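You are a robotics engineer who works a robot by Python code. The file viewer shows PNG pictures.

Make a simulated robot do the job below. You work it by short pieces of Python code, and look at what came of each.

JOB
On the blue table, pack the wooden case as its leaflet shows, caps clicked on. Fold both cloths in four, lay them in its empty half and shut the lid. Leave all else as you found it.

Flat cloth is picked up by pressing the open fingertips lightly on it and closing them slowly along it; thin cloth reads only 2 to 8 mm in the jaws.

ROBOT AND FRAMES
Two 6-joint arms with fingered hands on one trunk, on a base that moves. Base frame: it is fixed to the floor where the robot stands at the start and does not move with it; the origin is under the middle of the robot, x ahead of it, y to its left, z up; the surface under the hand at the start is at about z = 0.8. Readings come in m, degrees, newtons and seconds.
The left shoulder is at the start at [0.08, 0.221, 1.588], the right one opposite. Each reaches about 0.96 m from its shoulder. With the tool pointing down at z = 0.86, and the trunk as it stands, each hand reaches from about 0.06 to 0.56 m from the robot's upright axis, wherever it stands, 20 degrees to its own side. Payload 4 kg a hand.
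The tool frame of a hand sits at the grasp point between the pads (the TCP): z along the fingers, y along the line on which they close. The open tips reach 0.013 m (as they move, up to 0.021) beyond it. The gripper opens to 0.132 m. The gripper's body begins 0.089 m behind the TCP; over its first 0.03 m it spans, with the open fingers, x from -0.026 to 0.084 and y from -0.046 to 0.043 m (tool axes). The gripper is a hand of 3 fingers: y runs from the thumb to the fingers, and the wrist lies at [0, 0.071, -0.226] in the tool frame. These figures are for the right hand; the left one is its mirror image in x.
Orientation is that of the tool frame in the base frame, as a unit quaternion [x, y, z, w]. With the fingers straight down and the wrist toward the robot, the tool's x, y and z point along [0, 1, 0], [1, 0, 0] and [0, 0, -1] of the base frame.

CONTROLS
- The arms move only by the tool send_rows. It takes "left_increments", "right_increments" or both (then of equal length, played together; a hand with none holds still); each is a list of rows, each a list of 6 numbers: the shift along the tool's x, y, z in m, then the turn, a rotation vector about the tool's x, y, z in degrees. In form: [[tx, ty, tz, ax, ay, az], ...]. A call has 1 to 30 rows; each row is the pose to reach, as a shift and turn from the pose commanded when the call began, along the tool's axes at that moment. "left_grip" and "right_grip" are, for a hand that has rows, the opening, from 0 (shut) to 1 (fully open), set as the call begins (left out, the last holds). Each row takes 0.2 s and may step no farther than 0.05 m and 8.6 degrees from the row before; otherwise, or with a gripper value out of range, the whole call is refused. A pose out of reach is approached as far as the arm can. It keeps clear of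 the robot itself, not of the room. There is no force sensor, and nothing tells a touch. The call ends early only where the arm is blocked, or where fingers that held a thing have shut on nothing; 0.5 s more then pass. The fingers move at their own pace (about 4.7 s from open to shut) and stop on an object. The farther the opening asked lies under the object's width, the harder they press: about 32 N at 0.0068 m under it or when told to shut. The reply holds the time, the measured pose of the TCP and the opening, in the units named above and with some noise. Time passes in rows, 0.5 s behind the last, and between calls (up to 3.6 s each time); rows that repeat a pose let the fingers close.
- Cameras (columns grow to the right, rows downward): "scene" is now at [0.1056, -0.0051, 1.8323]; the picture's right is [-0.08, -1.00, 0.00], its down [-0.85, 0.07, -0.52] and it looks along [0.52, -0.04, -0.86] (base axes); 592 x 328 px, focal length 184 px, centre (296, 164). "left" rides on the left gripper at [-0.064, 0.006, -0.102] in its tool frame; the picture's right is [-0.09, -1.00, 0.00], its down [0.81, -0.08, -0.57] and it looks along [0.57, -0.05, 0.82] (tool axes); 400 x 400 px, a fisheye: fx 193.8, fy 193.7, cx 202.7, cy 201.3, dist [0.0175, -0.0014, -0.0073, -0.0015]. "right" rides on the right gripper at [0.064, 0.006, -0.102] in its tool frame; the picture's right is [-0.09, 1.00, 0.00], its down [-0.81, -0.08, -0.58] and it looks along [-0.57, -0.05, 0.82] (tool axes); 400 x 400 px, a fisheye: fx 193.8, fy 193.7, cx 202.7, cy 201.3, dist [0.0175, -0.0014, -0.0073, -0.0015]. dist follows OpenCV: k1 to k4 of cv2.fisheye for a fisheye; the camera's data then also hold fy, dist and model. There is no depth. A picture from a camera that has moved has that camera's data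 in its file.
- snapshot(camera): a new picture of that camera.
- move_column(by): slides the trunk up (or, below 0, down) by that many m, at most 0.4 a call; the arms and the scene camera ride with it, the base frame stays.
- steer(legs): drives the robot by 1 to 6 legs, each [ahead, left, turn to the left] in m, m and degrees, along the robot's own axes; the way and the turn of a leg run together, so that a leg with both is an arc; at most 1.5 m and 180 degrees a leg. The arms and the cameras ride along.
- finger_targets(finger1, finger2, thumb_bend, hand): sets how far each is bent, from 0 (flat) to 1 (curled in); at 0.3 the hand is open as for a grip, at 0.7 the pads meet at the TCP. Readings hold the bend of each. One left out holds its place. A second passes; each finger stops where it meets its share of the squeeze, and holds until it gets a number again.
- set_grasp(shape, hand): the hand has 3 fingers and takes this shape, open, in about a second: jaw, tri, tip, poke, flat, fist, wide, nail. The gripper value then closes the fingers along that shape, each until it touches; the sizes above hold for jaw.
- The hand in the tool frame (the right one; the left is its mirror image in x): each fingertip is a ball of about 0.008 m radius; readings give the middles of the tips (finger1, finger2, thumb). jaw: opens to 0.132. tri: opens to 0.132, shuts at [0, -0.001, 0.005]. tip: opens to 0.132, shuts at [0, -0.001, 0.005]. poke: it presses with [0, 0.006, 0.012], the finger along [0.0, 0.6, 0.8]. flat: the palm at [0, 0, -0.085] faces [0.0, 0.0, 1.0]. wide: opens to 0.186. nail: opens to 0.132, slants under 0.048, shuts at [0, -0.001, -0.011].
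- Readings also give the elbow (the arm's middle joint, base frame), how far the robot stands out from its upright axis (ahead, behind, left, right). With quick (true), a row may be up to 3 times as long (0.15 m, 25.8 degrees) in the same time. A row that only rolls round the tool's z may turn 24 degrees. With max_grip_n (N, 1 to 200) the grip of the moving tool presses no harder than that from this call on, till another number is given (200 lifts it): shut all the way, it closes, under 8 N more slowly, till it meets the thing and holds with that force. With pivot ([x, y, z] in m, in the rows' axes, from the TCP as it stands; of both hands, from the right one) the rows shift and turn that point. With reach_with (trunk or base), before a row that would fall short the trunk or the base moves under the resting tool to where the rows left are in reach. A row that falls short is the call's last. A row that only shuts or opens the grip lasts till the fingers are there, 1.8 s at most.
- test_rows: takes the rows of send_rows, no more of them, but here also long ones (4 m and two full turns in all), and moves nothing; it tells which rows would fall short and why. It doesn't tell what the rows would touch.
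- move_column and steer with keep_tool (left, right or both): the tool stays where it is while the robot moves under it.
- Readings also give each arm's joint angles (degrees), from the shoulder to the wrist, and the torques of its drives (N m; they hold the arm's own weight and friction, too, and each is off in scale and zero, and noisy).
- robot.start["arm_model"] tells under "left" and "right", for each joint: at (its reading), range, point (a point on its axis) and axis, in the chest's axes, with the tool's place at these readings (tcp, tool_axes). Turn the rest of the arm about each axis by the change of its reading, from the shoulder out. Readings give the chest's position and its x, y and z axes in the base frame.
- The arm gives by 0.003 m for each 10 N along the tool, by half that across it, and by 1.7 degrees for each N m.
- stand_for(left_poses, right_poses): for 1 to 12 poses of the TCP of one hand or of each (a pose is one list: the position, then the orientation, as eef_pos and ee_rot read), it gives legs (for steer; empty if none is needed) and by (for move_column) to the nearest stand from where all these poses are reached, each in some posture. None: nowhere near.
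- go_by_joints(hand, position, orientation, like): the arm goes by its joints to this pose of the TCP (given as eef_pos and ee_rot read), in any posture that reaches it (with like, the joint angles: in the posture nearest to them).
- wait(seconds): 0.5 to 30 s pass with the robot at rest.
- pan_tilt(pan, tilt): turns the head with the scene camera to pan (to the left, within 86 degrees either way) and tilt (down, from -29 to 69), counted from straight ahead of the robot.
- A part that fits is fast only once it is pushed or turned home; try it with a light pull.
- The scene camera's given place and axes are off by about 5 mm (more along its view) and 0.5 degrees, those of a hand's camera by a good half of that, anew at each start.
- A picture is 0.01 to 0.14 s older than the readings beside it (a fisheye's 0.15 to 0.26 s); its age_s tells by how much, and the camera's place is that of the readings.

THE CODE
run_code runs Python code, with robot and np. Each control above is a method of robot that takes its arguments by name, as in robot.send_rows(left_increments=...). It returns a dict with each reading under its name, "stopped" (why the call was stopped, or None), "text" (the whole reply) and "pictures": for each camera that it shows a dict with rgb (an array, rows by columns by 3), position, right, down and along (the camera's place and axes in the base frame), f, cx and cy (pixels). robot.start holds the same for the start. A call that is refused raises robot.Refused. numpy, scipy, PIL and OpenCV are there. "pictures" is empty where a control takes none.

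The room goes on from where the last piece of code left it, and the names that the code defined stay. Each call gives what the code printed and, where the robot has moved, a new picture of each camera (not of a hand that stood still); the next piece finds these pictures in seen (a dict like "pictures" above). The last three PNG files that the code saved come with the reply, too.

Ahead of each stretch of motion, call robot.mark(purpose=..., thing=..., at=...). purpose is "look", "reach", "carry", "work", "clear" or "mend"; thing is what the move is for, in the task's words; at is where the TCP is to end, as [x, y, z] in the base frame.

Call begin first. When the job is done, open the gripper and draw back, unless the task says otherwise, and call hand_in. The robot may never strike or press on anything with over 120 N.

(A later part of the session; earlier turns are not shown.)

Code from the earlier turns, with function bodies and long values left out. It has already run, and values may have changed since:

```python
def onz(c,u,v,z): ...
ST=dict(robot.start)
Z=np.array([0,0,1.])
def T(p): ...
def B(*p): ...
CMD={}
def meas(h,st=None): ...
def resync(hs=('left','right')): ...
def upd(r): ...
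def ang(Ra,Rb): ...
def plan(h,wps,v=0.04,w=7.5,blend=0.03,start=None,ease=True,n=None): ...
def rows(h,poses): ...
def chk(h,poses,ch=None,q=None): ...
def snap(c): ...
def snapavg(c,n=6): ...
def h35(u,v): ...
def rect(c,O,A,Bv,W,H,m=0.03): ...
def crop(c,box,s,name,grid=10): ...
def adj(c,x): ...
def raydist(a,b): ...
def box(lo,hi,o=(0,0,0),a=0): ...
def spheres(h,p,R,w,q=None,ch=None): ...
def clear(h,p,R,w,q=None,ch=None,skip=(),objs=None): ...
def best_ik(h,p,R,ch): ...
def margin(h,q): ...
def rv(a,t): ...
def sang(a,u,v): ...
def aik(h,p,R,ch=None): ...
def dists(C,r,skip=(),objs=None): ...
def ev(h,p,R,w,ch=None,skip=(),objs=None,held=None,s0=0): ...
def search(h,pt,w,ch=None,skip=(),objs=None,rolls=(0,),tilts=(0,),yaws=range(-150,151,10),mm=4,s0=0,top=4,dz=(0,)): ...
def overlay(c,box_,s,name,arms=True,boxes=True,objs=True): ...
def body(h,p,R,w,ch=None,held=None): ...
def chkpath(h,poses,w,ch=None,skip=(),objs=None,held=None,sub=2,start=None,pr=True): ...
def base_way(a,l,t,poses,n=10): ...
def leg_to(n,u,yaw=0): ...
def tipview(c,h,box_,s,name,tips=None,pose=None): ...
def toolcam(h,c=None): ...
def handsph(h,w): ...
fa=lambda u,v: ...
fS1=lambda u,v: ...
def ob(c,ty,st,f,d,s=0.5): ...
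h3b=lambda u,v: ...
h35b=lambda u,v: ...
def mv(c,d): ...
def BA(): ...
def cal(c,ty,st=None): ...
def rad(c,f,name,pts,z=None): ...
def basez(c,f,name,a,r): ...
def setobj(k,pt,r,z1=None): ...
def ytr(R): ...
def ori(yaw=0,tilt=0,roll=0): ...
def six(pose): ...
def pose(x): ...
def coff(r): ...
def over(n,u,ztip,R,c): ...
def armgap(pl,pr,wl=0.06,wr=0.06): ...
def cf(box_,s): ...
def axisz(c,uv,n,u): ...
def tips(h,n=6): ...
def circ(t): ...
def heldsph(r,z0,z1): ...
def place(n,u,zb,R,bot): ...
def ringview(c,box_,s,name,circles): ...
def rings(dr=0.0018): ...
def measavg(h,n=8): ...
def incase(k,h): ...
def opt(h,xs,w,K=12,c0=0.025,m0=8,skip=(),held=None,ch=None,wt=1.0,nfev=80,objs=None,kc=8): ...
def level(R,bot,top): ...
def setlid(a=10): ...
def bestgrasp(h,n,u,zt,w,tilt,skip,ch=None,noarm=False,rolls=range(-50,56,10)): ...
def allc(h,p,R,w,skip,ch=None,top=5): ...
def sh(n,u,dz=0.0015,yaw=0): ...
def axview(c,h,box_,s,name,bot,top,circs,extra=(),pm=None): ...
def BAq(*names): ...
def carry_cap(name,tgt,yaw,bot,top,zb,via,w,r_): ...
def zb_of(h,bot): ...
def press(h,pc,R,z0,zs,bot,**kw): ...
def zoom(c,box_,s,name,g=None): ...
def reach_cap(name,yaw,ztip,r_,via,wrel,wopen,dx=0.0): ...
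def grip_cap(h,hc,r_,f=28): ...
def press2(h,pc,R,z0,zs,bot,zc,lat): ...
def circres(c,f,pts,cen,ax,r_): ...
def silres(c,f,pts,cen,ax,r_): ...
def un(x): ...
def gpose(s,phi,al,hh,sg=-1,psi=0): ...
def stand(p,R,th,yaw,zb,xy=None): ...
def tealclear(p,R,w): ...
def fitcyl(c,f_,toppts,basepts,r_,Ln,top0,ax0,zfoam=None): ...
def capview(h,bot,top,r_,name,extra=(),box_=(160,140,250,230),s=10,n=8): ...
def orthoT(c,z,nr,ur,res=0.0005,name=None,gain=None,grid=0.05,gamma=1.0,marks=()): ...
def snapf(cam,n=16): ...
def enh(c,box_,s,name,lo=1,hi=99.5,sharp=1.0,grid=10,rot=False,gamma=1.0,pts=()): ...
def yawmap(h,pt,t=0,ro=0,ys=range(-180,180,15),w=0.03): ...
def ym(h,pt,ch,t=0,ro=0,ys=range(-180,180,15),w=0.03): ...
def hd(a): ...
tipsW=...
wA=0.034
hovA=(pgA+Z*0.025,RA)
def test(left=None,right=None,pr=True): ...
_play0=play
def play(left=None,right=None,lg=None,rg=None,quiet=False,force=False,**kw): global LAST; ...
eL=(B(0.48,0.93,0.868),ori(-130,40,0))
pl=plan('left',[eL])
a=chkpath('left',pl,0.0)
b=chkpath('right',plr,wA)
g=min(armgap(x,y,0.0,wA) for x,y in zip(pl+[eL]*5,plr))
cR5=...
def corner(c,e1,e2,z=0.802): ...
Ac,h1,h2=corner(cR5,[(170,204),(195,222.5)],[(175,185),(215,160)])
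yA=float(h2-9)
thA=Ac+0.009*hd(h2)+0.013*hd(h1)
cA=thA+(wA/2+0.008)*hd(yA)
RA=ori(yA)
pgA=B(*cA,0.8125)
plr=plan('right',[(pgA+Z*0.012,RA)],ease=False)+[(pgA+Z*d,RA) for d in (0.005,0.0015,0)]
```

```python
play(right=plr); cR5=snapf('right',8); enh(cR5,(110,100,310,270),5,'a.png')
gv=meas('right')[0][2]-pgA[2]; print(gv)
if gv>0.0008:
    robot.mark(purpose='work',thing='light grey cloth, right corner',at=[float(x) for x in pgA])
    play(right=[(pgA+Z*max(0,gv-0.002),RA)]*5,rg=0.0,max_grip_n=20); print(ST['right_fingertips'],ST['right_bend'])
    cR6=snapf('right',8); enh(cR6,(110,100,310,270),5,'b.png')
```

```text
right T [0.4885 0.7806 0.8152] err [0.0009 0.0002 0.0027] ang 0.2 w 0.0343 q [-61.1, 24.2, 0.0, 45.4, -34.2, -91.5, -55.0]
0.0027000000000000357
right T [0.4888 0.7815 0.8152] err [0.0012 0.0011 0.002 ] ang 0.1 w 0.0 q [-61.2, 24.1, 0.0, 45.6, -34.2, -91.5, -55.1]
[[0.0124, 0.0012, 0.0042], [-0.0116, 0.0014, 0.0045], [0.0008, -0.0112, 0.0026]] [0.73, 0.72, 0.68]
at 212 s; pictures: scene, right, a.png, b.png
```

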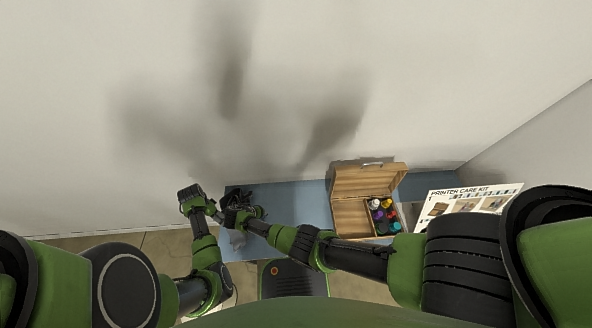

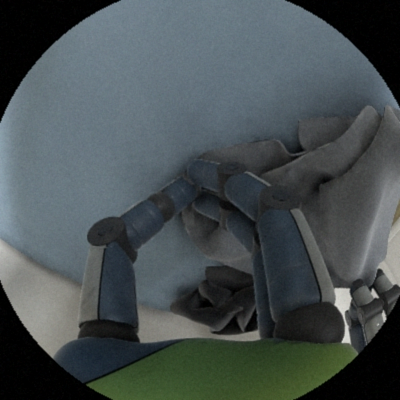

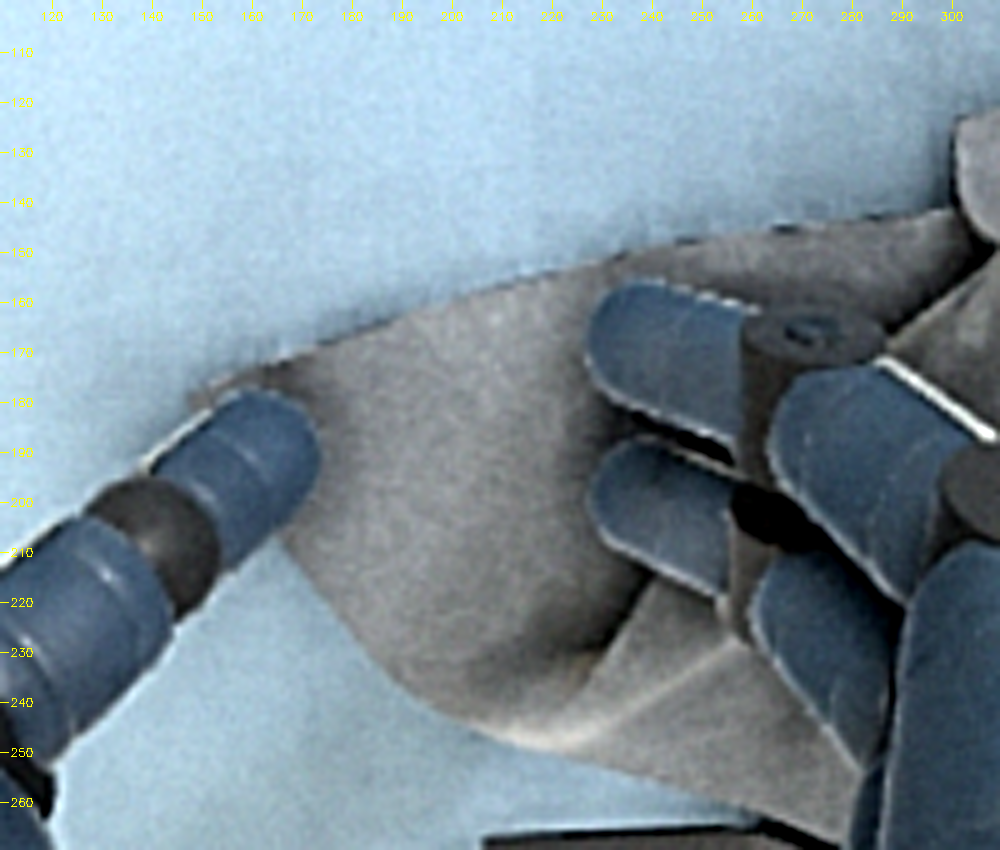

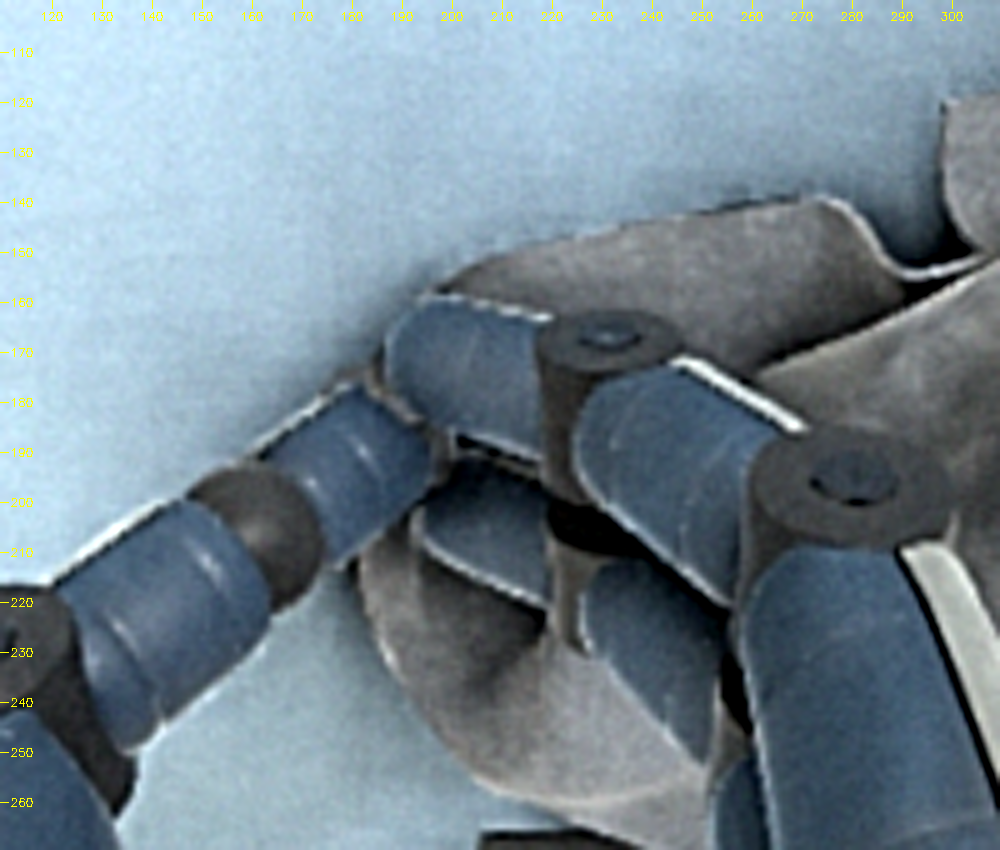

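```python
def both(wl,wr,v=0.04,blend=0.03,n=None):
    a=plan('left',wl,v=v,blend=blend,n=n); b=plan('right',wr,v=v,blend=blend,n=n); n=max(len(a),len(b))
    return plan('left',wl,v=v,blend=blend,n=n),plan('right',wr,v=v,blend=blend,n=n)
def sync(wps,v=0.035,w=7.0,sm=1.0,ease=True):
    """wps: list of (sixL,sixR); both hands keep step; smoothed corners"""
    from scipy.ndimage import gaussian_filter1d
    X=[np.r_[six(CMD['left']),six(CMD['right'])]]
    for a,b in wps: X.append(np.r_[a,b].astype(float))
    X=np.array(X)
    for k in(3,9): X[:,k]=np.degrees(np.unwrap(np.radians(X[:,k])))
    L=[max(max(np.linalg.norm(X[i+1,o:o+3]-X[i,o:o+3])/v,ang(pose(X[i,o:o+6])[1],pose(X[i+1,o:o+6])[1])/w) for o in(0,6)) for i in range(len(X)-1)]
    s=np.r_[0,np.cumsum(np.maximum(L,1e-3))]; t=np.linspace(0,s[-1],401); Y=np.stack([np.interp(t,s,X[:,k]) for k in range(12)],1)
    if sm:
        sg=min(sm*0.6/(s[-1]/400),100); P=np.vstack([2*Y[0]-Y[:0:-1],Y,2*Y[-1]-Y[-2::-1]]); Y=gaussian_filter1d(P,sg,axis=0)[400:801]
    nn=int(np.ceil(s[-1]+(1.5 if ease else 0))); wt=np.ones(nn)
    if ease and nn>=4: wt[0]=.55; wt[-1]=.3; wt[-2]=.75
    ts=np.cumsum(wt)/wt.sum()*s[-1]; Yo=np.stack([np.interp(ts,t,Y[:,k]) for k in range(12)],1); Yo[-1]=X[-1]
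    return [pose(y[:6]) for y in Yo],[pose(y[6:]) for y in Yo]
def chk2(pl,pr,wl=0.0,wr=0.0,skip=('table',)):
    a=chkpath('left',pl,wl,skip=skip); b=chkpath('right',pr,wr,skip=skip); g=[armgap(x,y,wl,wr) for x,y in zip(pl,pr)]
    print('gap',min(g),'dist',[int(1000*np.linalg.norm(x[0]-y[0])) for x,y in zip(pl,pr)]); t=test(pl,pr)
    return t and a[0]>1 and b[0]>1 and min(a[1],b[1])>0.008 and min(g)>0.012
pl,pr=sync([([0.485,0.90,0.90,-135,28,0],[0.49,0.735,0.875,135,-3,0]),([0.51,0.82,0.99,-152,5,0],[0.51,0.635,0.985,158,-8,0]),([0.57,0.735,1.09,-166,-15,0],[0.57,0.545,1.09,166,-15,0])])
ok=chk2(pl,pr); print(ok)
if ok:
    robot.mark(purpose='work',thing='light grey cloth: spread',at=[float(x) for x in pl[-1][0]])
    play(left=pl,right=pr); print(ST['left_fingertips'],ST['right_fingertips'])
    def views(n=8,sbox=(220,150,360,280)):
        global cL,cR,cS
        cL=snapf('left',n); cR=snapf('right',n); cS=snapf('scene',n)
        enh(cL,(0,0,400,400),2,'a.png',grid=20,gamma=0.8); enh(cR,(0,0,400,400),2,'b.png',grid=20,gamma=0.8); enh(cS,sbox,7,'c.png',gamma=0.8)
    views()
```

```text
left 13 rows: m18/129 m19/136 m21/141 m23/141 m25/140 m27/141 m23/142 m20/135 m18/126 m17/116 m16/106 m15/100 m15/97
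right 13 rows: m21/182 m19/179 m18/175 m18/169 m19/164 m21/158 m23/153 m26/144 m28/133 m24/121 m20/109 m18/100 m17/97
gap 0.017 dist [160, 163, 167, 171, 175, 179, 183, 185, 186, 187, 188, 189, 189]
True
left T [0.5699 0.7349 1.0907] err [-0.0001 -0.0001  0.0007] ang 0.2 w 0.0 q [-31.4, -11.7, 0.0, 132.6, -36.6, -78.4, -141.3]
right T [0.5706 0.5435 1.0895] err [ 0.0006 -0.0015 -0.0005] ang 0.5 w 0.0 q [-35.5, -9.1, 0.0, 130.2, -39.1, -81.1, -138.5]
[[-0.0117, 0.0007, 0.0034], [0.0119, 0.0051, 0.0053], [0.0008, -0.0058, 0.0023]] [[0.0124, 0.0012, 0.0042], [-0.0116, 0.0014, 0.0045], [-0.0003, -0.0105, 0.0026]]
at 216 s; pictures: scene, right, left, a.png, b.png, c.png
```

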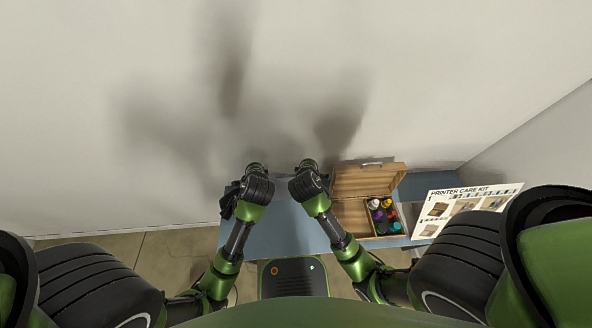

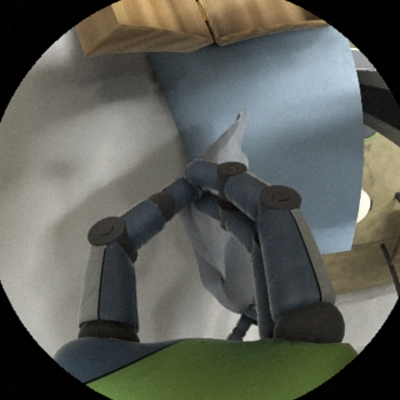

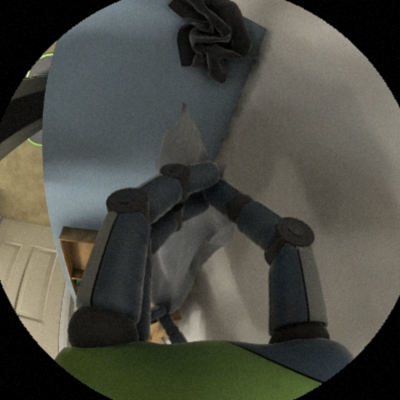

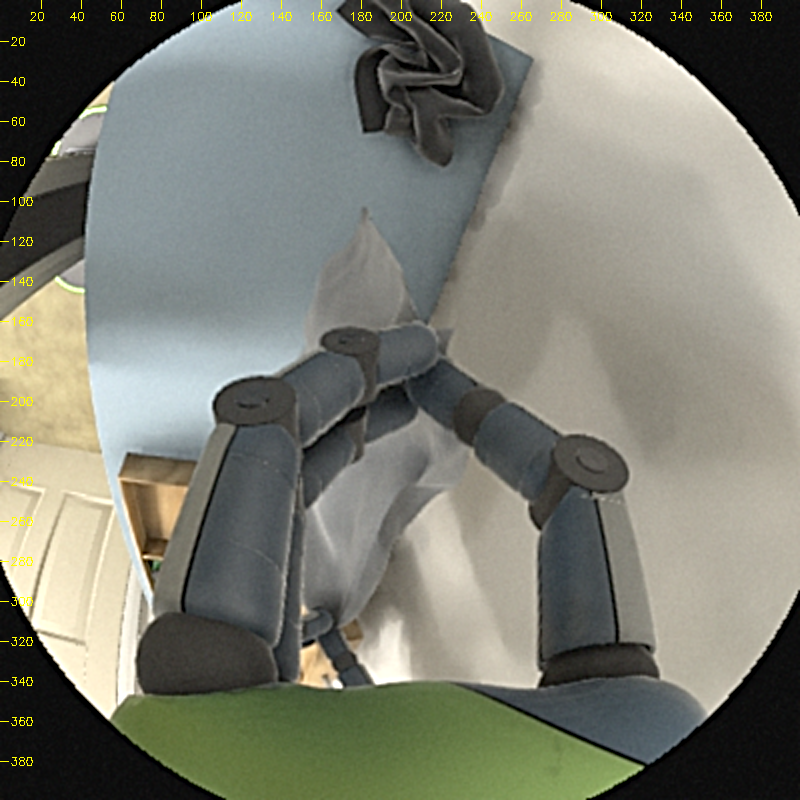

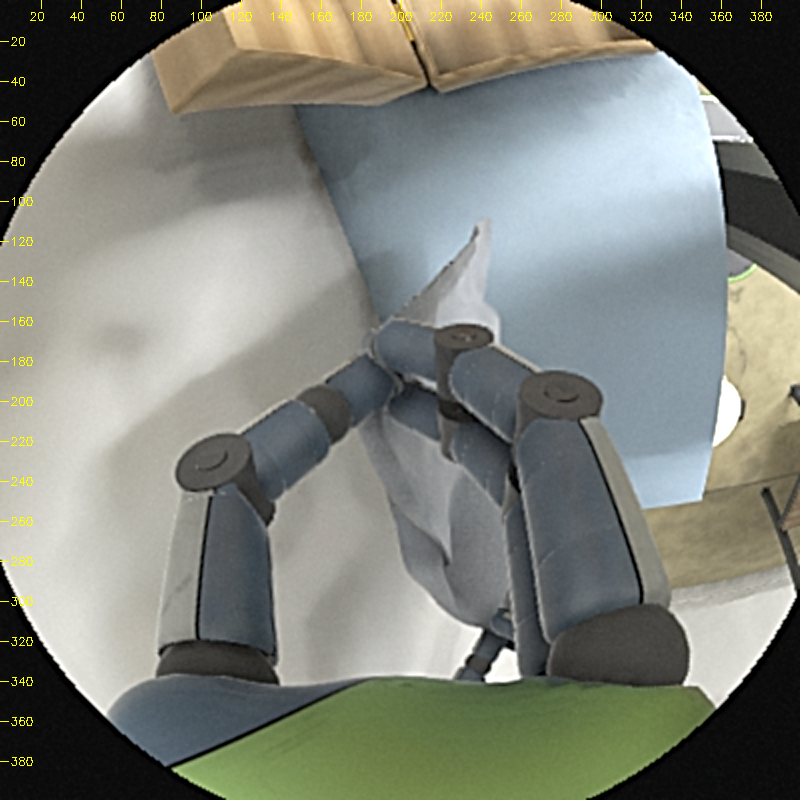

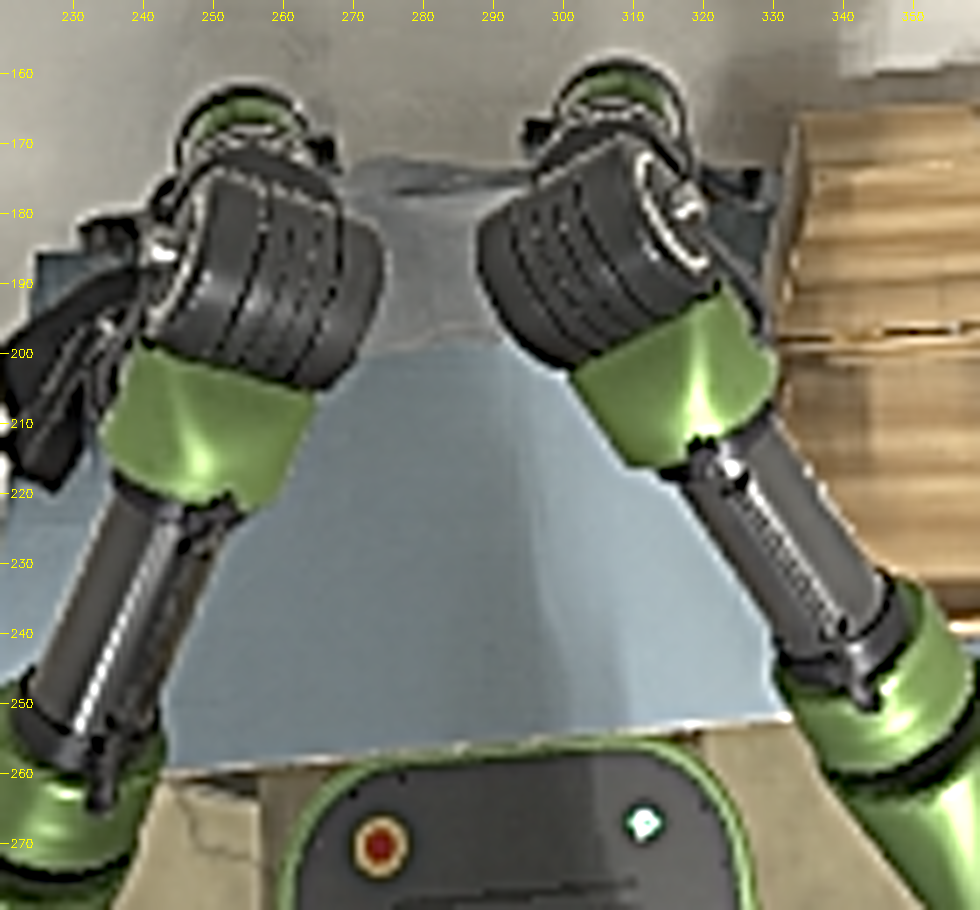

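```python
for z in (0.80,0.83,0.86,0.89):
    a=T(onz(cL,182,104,z)); b=T(onz(cR,243,109,z)); print(z,a.round(3),b.round(3),round(np.linalg.norm(a-b),3),T(onz(cS,281,198.5,z)).round(3))
enh(cL,(130,90,260,330),4,'a.png',lo=5,hi=95); enh(cR,(160,90,290,330),4,'b.png',lo=5,hi=95)
```

```text
0.8 [0.598 0.759 0.8  ] [0.561 0.542 0.8  ] 0.22 [0.605 0.665 0.8  ]
0.83 [0.592 0.761 0.83 ] [0.558 0.538 0.83 ] 0.225 [0.594 0.664 0.83 ]
0.86 [0.586 0.764 0.86 ] [0.555 0.534 0.86 ] 0.231 [0.582 0.662 0.86 ]
0.89 [0.58  0.766 0.89 ] [0.552 0.53  0.89 ] 0.238 [0.57  0.661 0.89 ]
at 216 s; pictures: a.png, b.png
```

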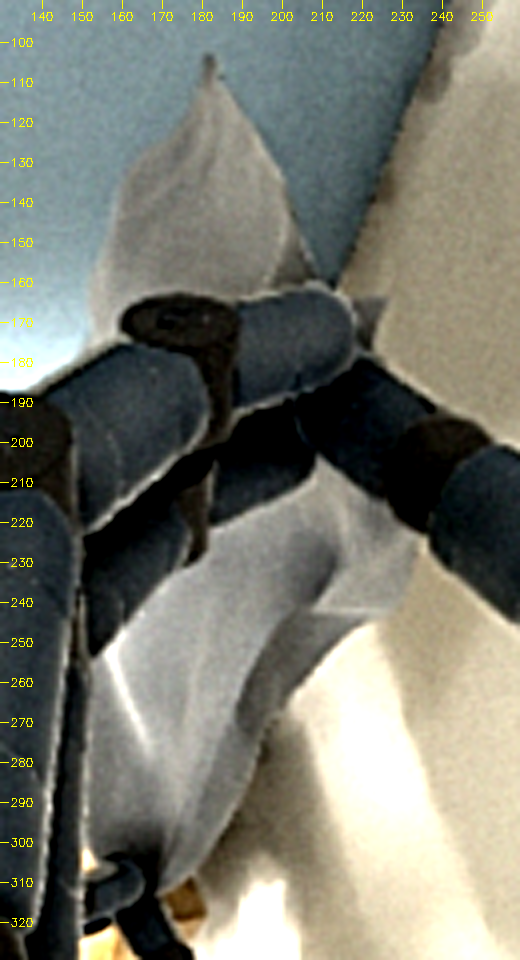

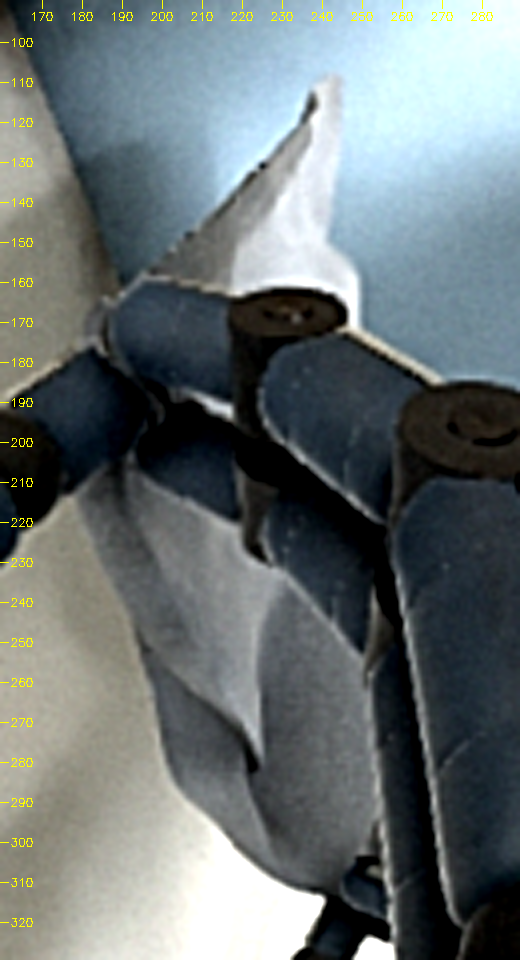

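```python
uc=0.64; sp=0.206
def W2(n,z,yaw=168,t=-12,sp_=None,uc_=None,ro=0):
    s=(sp_ or sp)/2; c=uc_ or uc; return ([n,c+s,z,-yaw,t,ro],[n,c-s,z,yaw,t,-ro])
pl,pr=sync([W2(0.59,1.06),W2(0.43,0.925,170,-8)],v=0.022)
ok=chk2(pl,pr); print(ok)
if ok:
    robot.mark(purpose='work',thing='light grey cloth: lay the lower half',at=[float(x) for x in pl[-1][0]])
    play(left=pl,right=pr); print(ST['left_fingertips'],ST['right_fingertips'])
    views()
```

```text
left 13 rows: m16/90 m18/81 m20/84 m20/95 m20/110 m20/126 m20/141 m21/157 m22/173 m23/189 m24/205 m25/218 m26/227
right 13 rows: m18/90 m20/81 m21/84 m22/95 m22/110 m22/118 m22/121 m23/127 m24/134 m24/141 m25/141 m27/136 m27/133
gap 0.029 dist [194, 202, 205, 205, 205, 206, 205, 205, 205, 205, 205, 205, 205]
True
left T [0.4299 0.7428 0.9253] err [-0.0001 -0.0002  0.0003] ang 0.3 w 0.0 q [-46.2, -32.7, 0.0, 121.1, -43.5, -64.3, -112.6]
right T [0.4295 0.5372 0.9247] err [-0.0005  0.0002 -0.0003] ang 0.6 w 0.0 q [-51.1, -29.6, 0.0, 119.4, -44.1, -68.8, -109.7]
[[-0.0117, 0.0007, 0.0034], [0.0119, 0.0051, 0.0053], [0.0008, -0.0058, 0.0023]] [[0.0124, 0.0012, 0.0042], [-0.0116, 0.0014, 0.0045], [-0.0003, -0.0105, 0.0026]]
at 220 s; pictures: scene, right, left, a.png, b.png, c.png
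```

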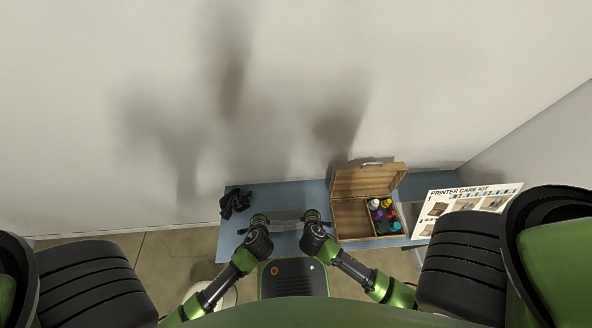

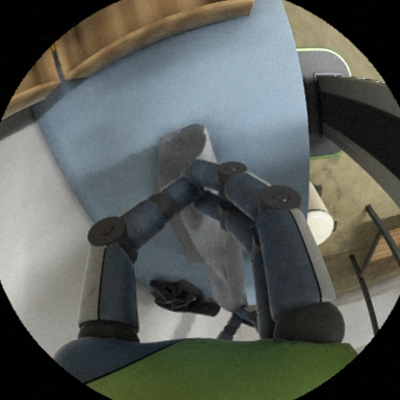

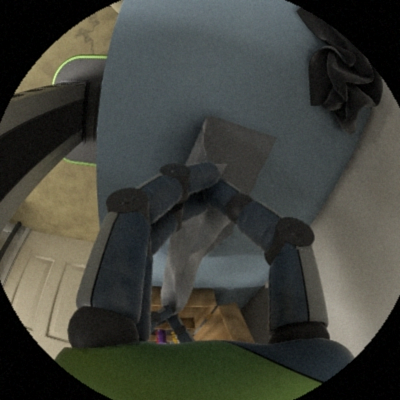

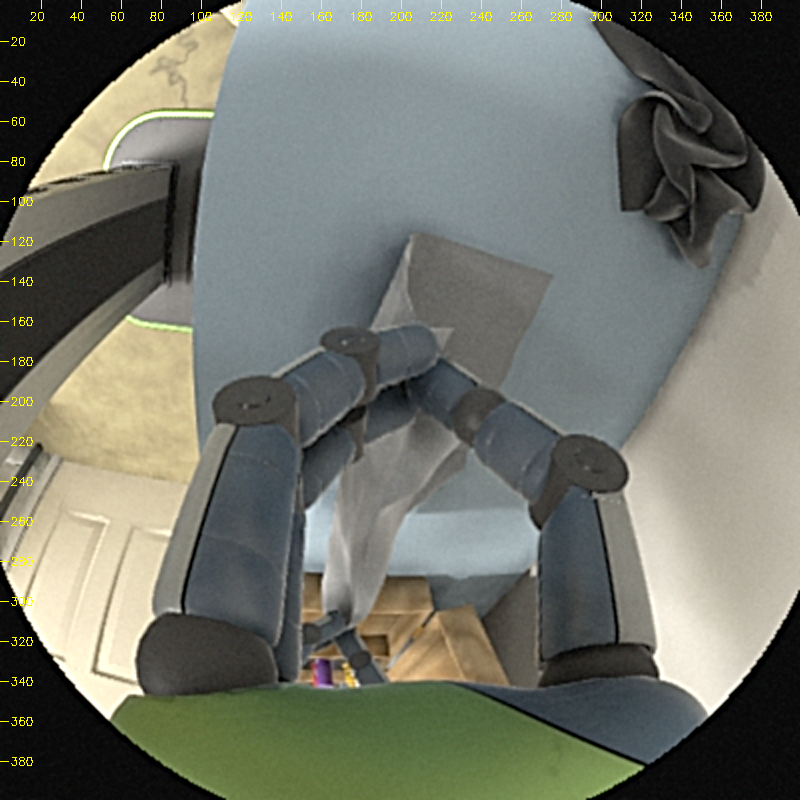

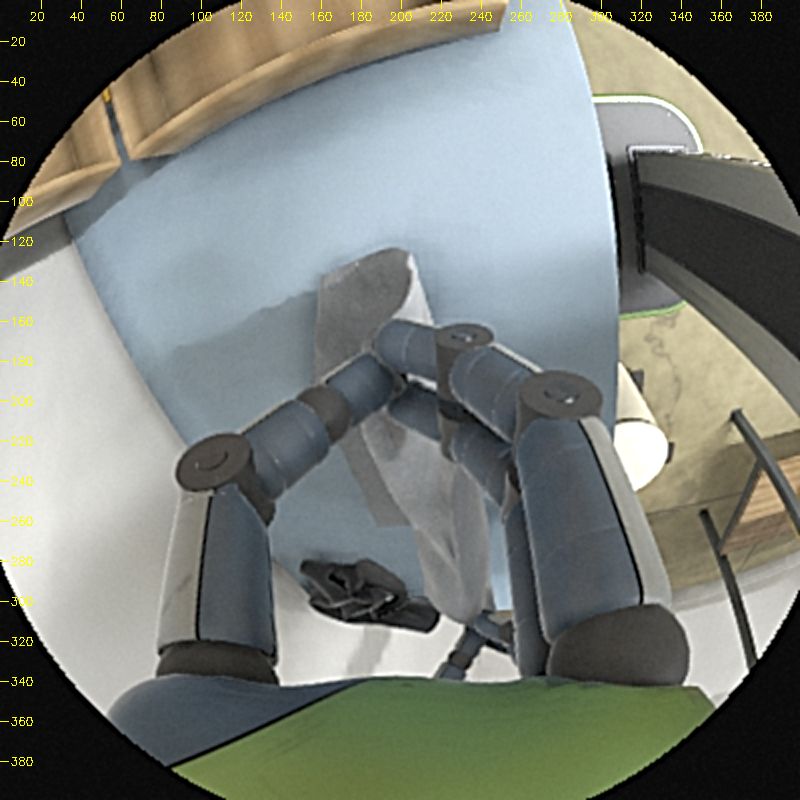

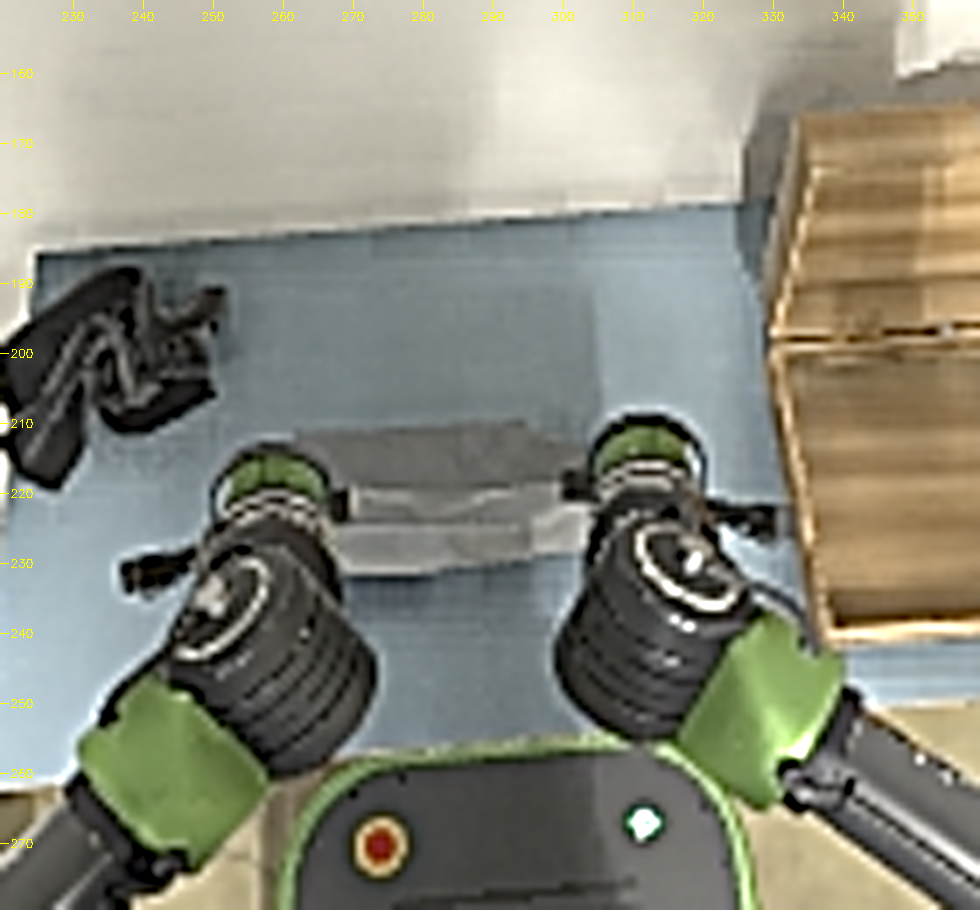

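```python
orthoT(cL,0.802,(0.36,0.62),(0.44,0.84),0.0004,'a.png',gamma=1.0); orthoT(cR,0.802,(0.36,0.62),(0.44,0.84),0.0004,'b.png',gamma=1.0)
enh(cR,(140,110,240,210),9,'c.png',lo=10,hi=90)
```

```text
at 220 s; pictures: a.png, b.png, c.png
```

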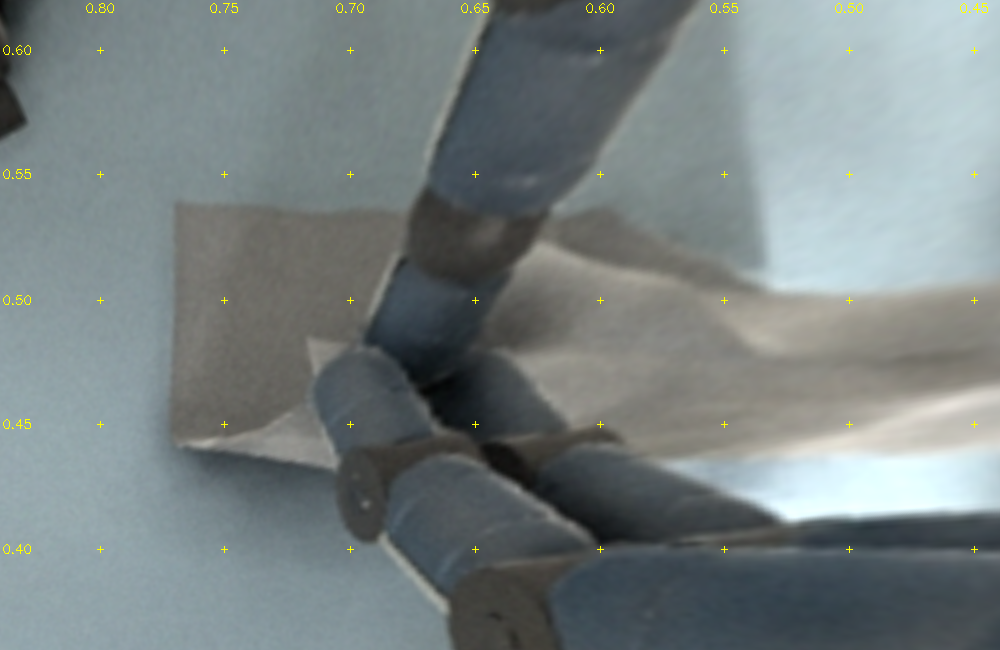

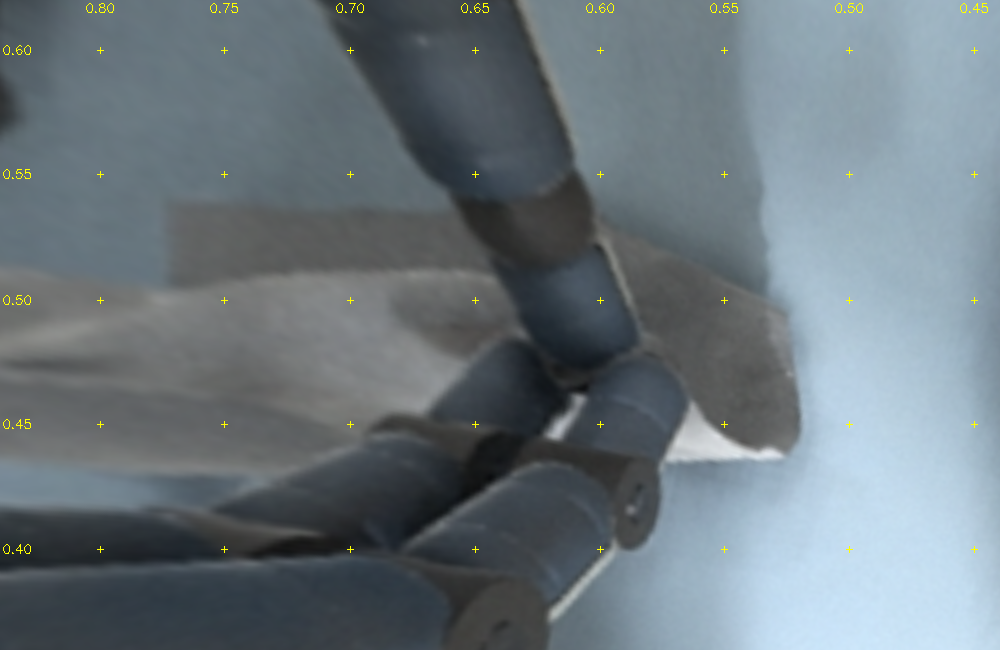

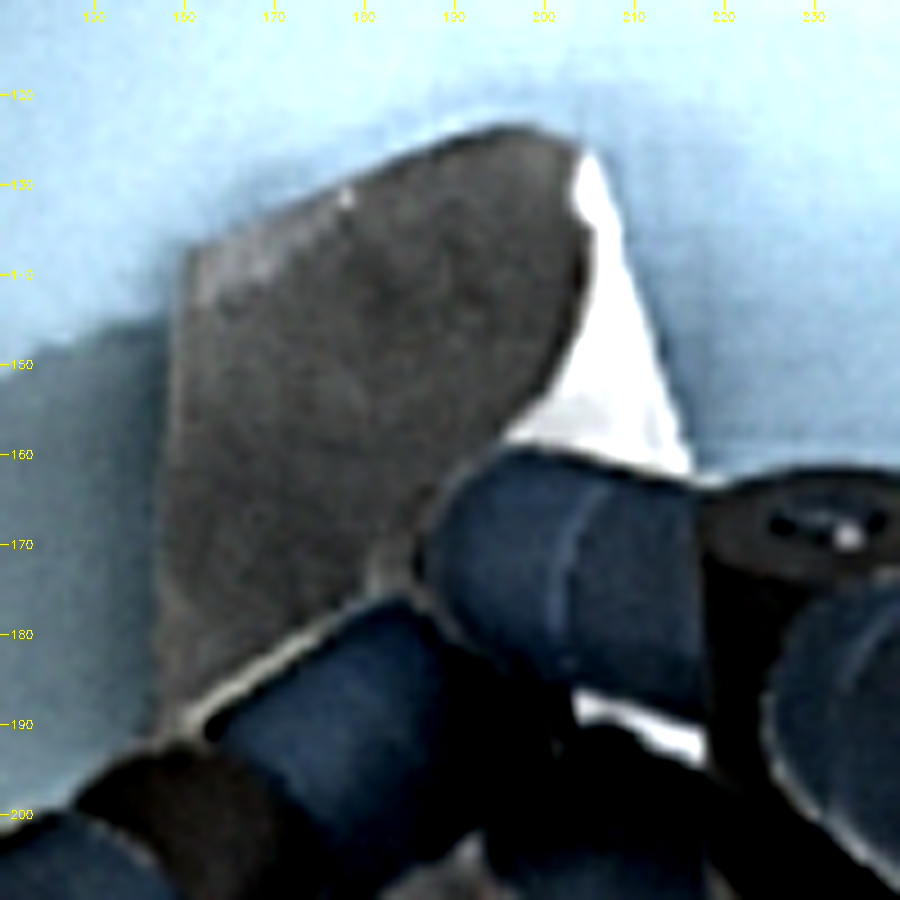

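```python
pl,pr=sync([W2(0.365,0.917,172,-6)],v=0.018)
ok=chk2(pl,pr); print(ok)
if ok:
    play(left=pl,right=pr); print(ST['left_fingertips'],ST['right_fingertips'])
    cL=snapf('left',8); cR=snapf('right',8); cS=snapf('scene',8)
    orthoT(cL,0.802,(0.30,0.56),(0.44,0.84),0.0004,'a.png'); orthoT(cR,0.802,(0.30,0.56),(0.44,0.84),0.0004,'b.png'); orthoT(cS,0.802,(0.30,0.56),(0.44,0.84),0.0005,'c.png')
```

```text
left 6 rows: m26/233 m25/243 m25/257 m24/271 m24/283 m24/290
right 6 rows: m27/133 m27/132 m26/131 m26/130 m26/129 m25/129
gap 0.076 dist [205, 205, 205, 205, 205, 205]
True
left T [0.3648 0.7428 0.9173] err [-0.0002 -0.0002  0.0003] ang 0.2 w 0.0 q [-63.0, -38.5, 0.0, 122.9, -45.7, -72.5, -99.3]
right T [0.3643 0.5371 0.9168] err [-0.0007  0.0001 -0.0002] ang 0.4 w 0.0 q [-67.2, -34.9, 0.0, 121.3, -45.6, -76.7, -97.5]
[[-0.0117, 0.0007, 0.0034], [0.0119, 0.0051, 0.0053], [0.0008, -0.0058, 0.0023]] [[0.0124, 0.0012, 0.0042], [-0.0116, 0.0014, 0.0045], [-0.0003, -0.0105, 0.0026]]
at 222 s; pictures: scene, right, left, a.png, b.png, c.png
```

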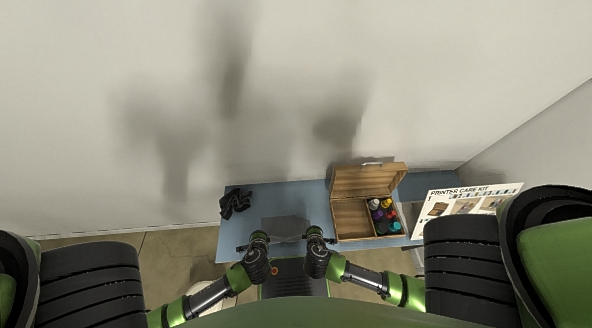

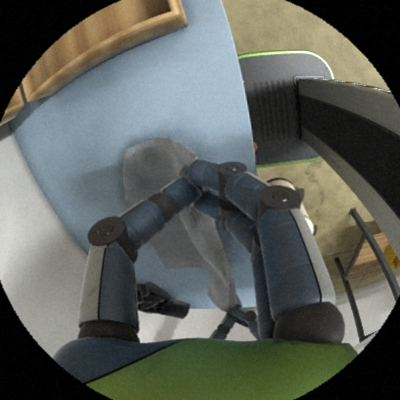

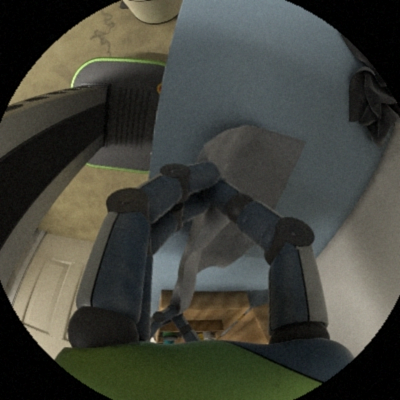

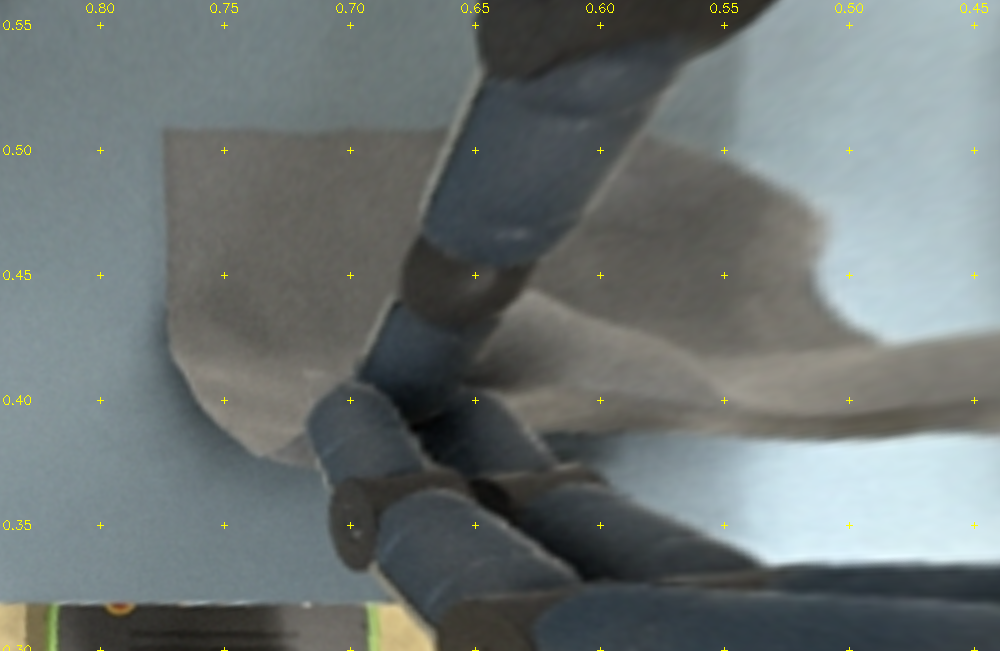

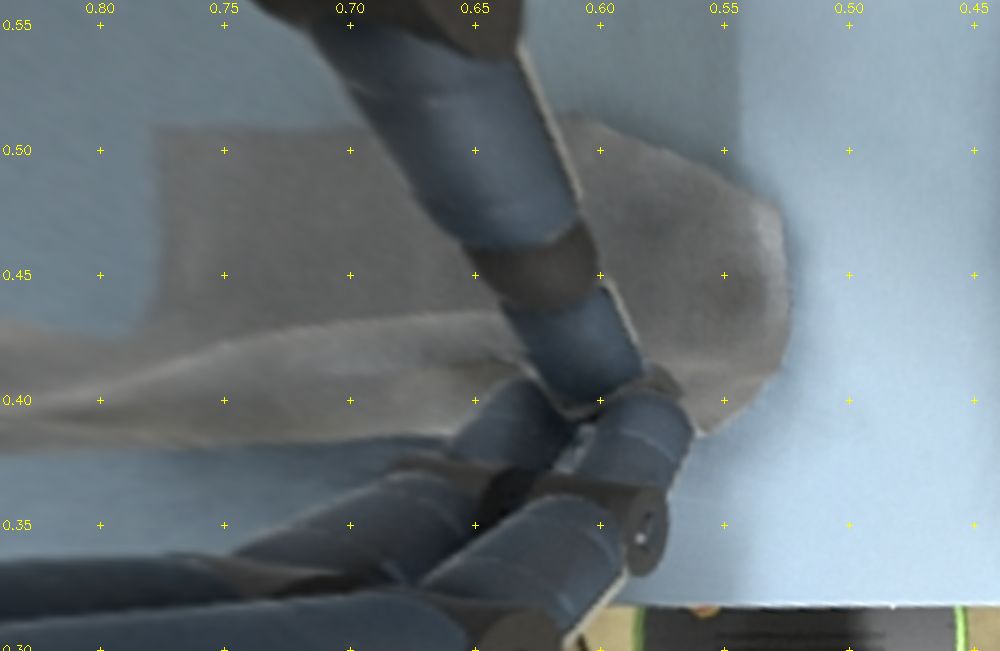

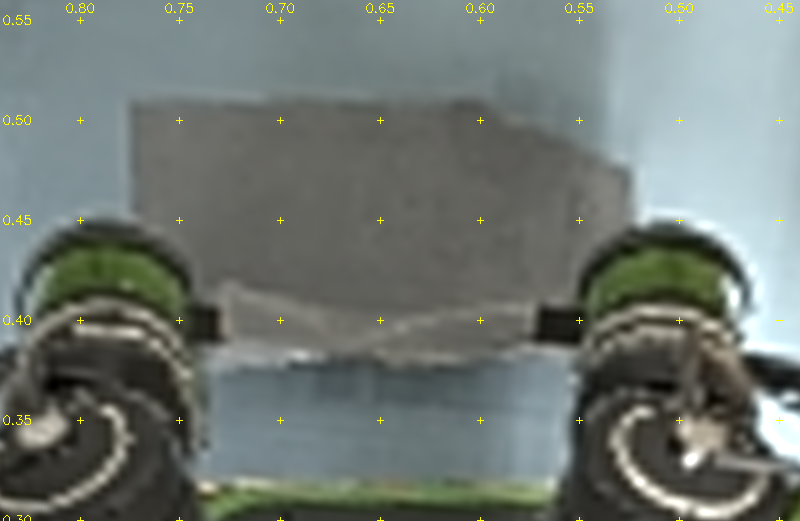

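```python
uc=0.655
pl,pr=sync([W2(0.32,0.92,174,-4)],v=0.016)
ok=chk2(pl,pr); print(ok)
if ok:
    play(left=pl,right=pr); print(ST['left_fingertips'],ST['right_fingertips'])
    cL=snapf('left',8); cR=snapf('right',8); cS=snapf('scene',8)
    orthoT(cL,0.802,(0.28,0.54),(0.46,0.86),0.0004,'a.png'); orthoT(cR,0.802,(0.28,0.54),(0.46,0.86),0.0004,'b.png'); orthoT(cS,0.802,(0.28,0.54),(0.46,0.86),0.0005,'c.png')
```

```text
left 5 rows: m23/295 m22/304 m22/316 m21/327 m21/333
right 5 rows: m25/131 m25/135 m25/141 m24/147 m24/151
gap 0.093 dist [206, 206, 206, 205, 205]
True
left T [0.3198 0.7577 0.9201] err [-0.0002 -0.0003  0.0001] ang 0.2 w 0.0 q [-77.4, -43.8, 0.0, 125.8, -44.7, -79.5, -88.9]
right T [0.3195 0.5527 0.92  ] err [-0.0005  0.0007  0.    ] ang 0.5 w 0.0 q [-81.3, -34.9, 0.0, 122.5, -43.8, -86.3, -90.0]
[[-0.0117, 0.0007, 0.0034], [0.0119, 0.0051, 0.0053], [0.0008, -0.0058, 0.0023]] [[0.0124, 0.0012, 0.0042], [-0.0116, 0.0014, 0.0045], [-0.0003, -0.0105, 0.0026]]
at 224 s; pictures: scene, right, left, a.png, b.png, c.png
```

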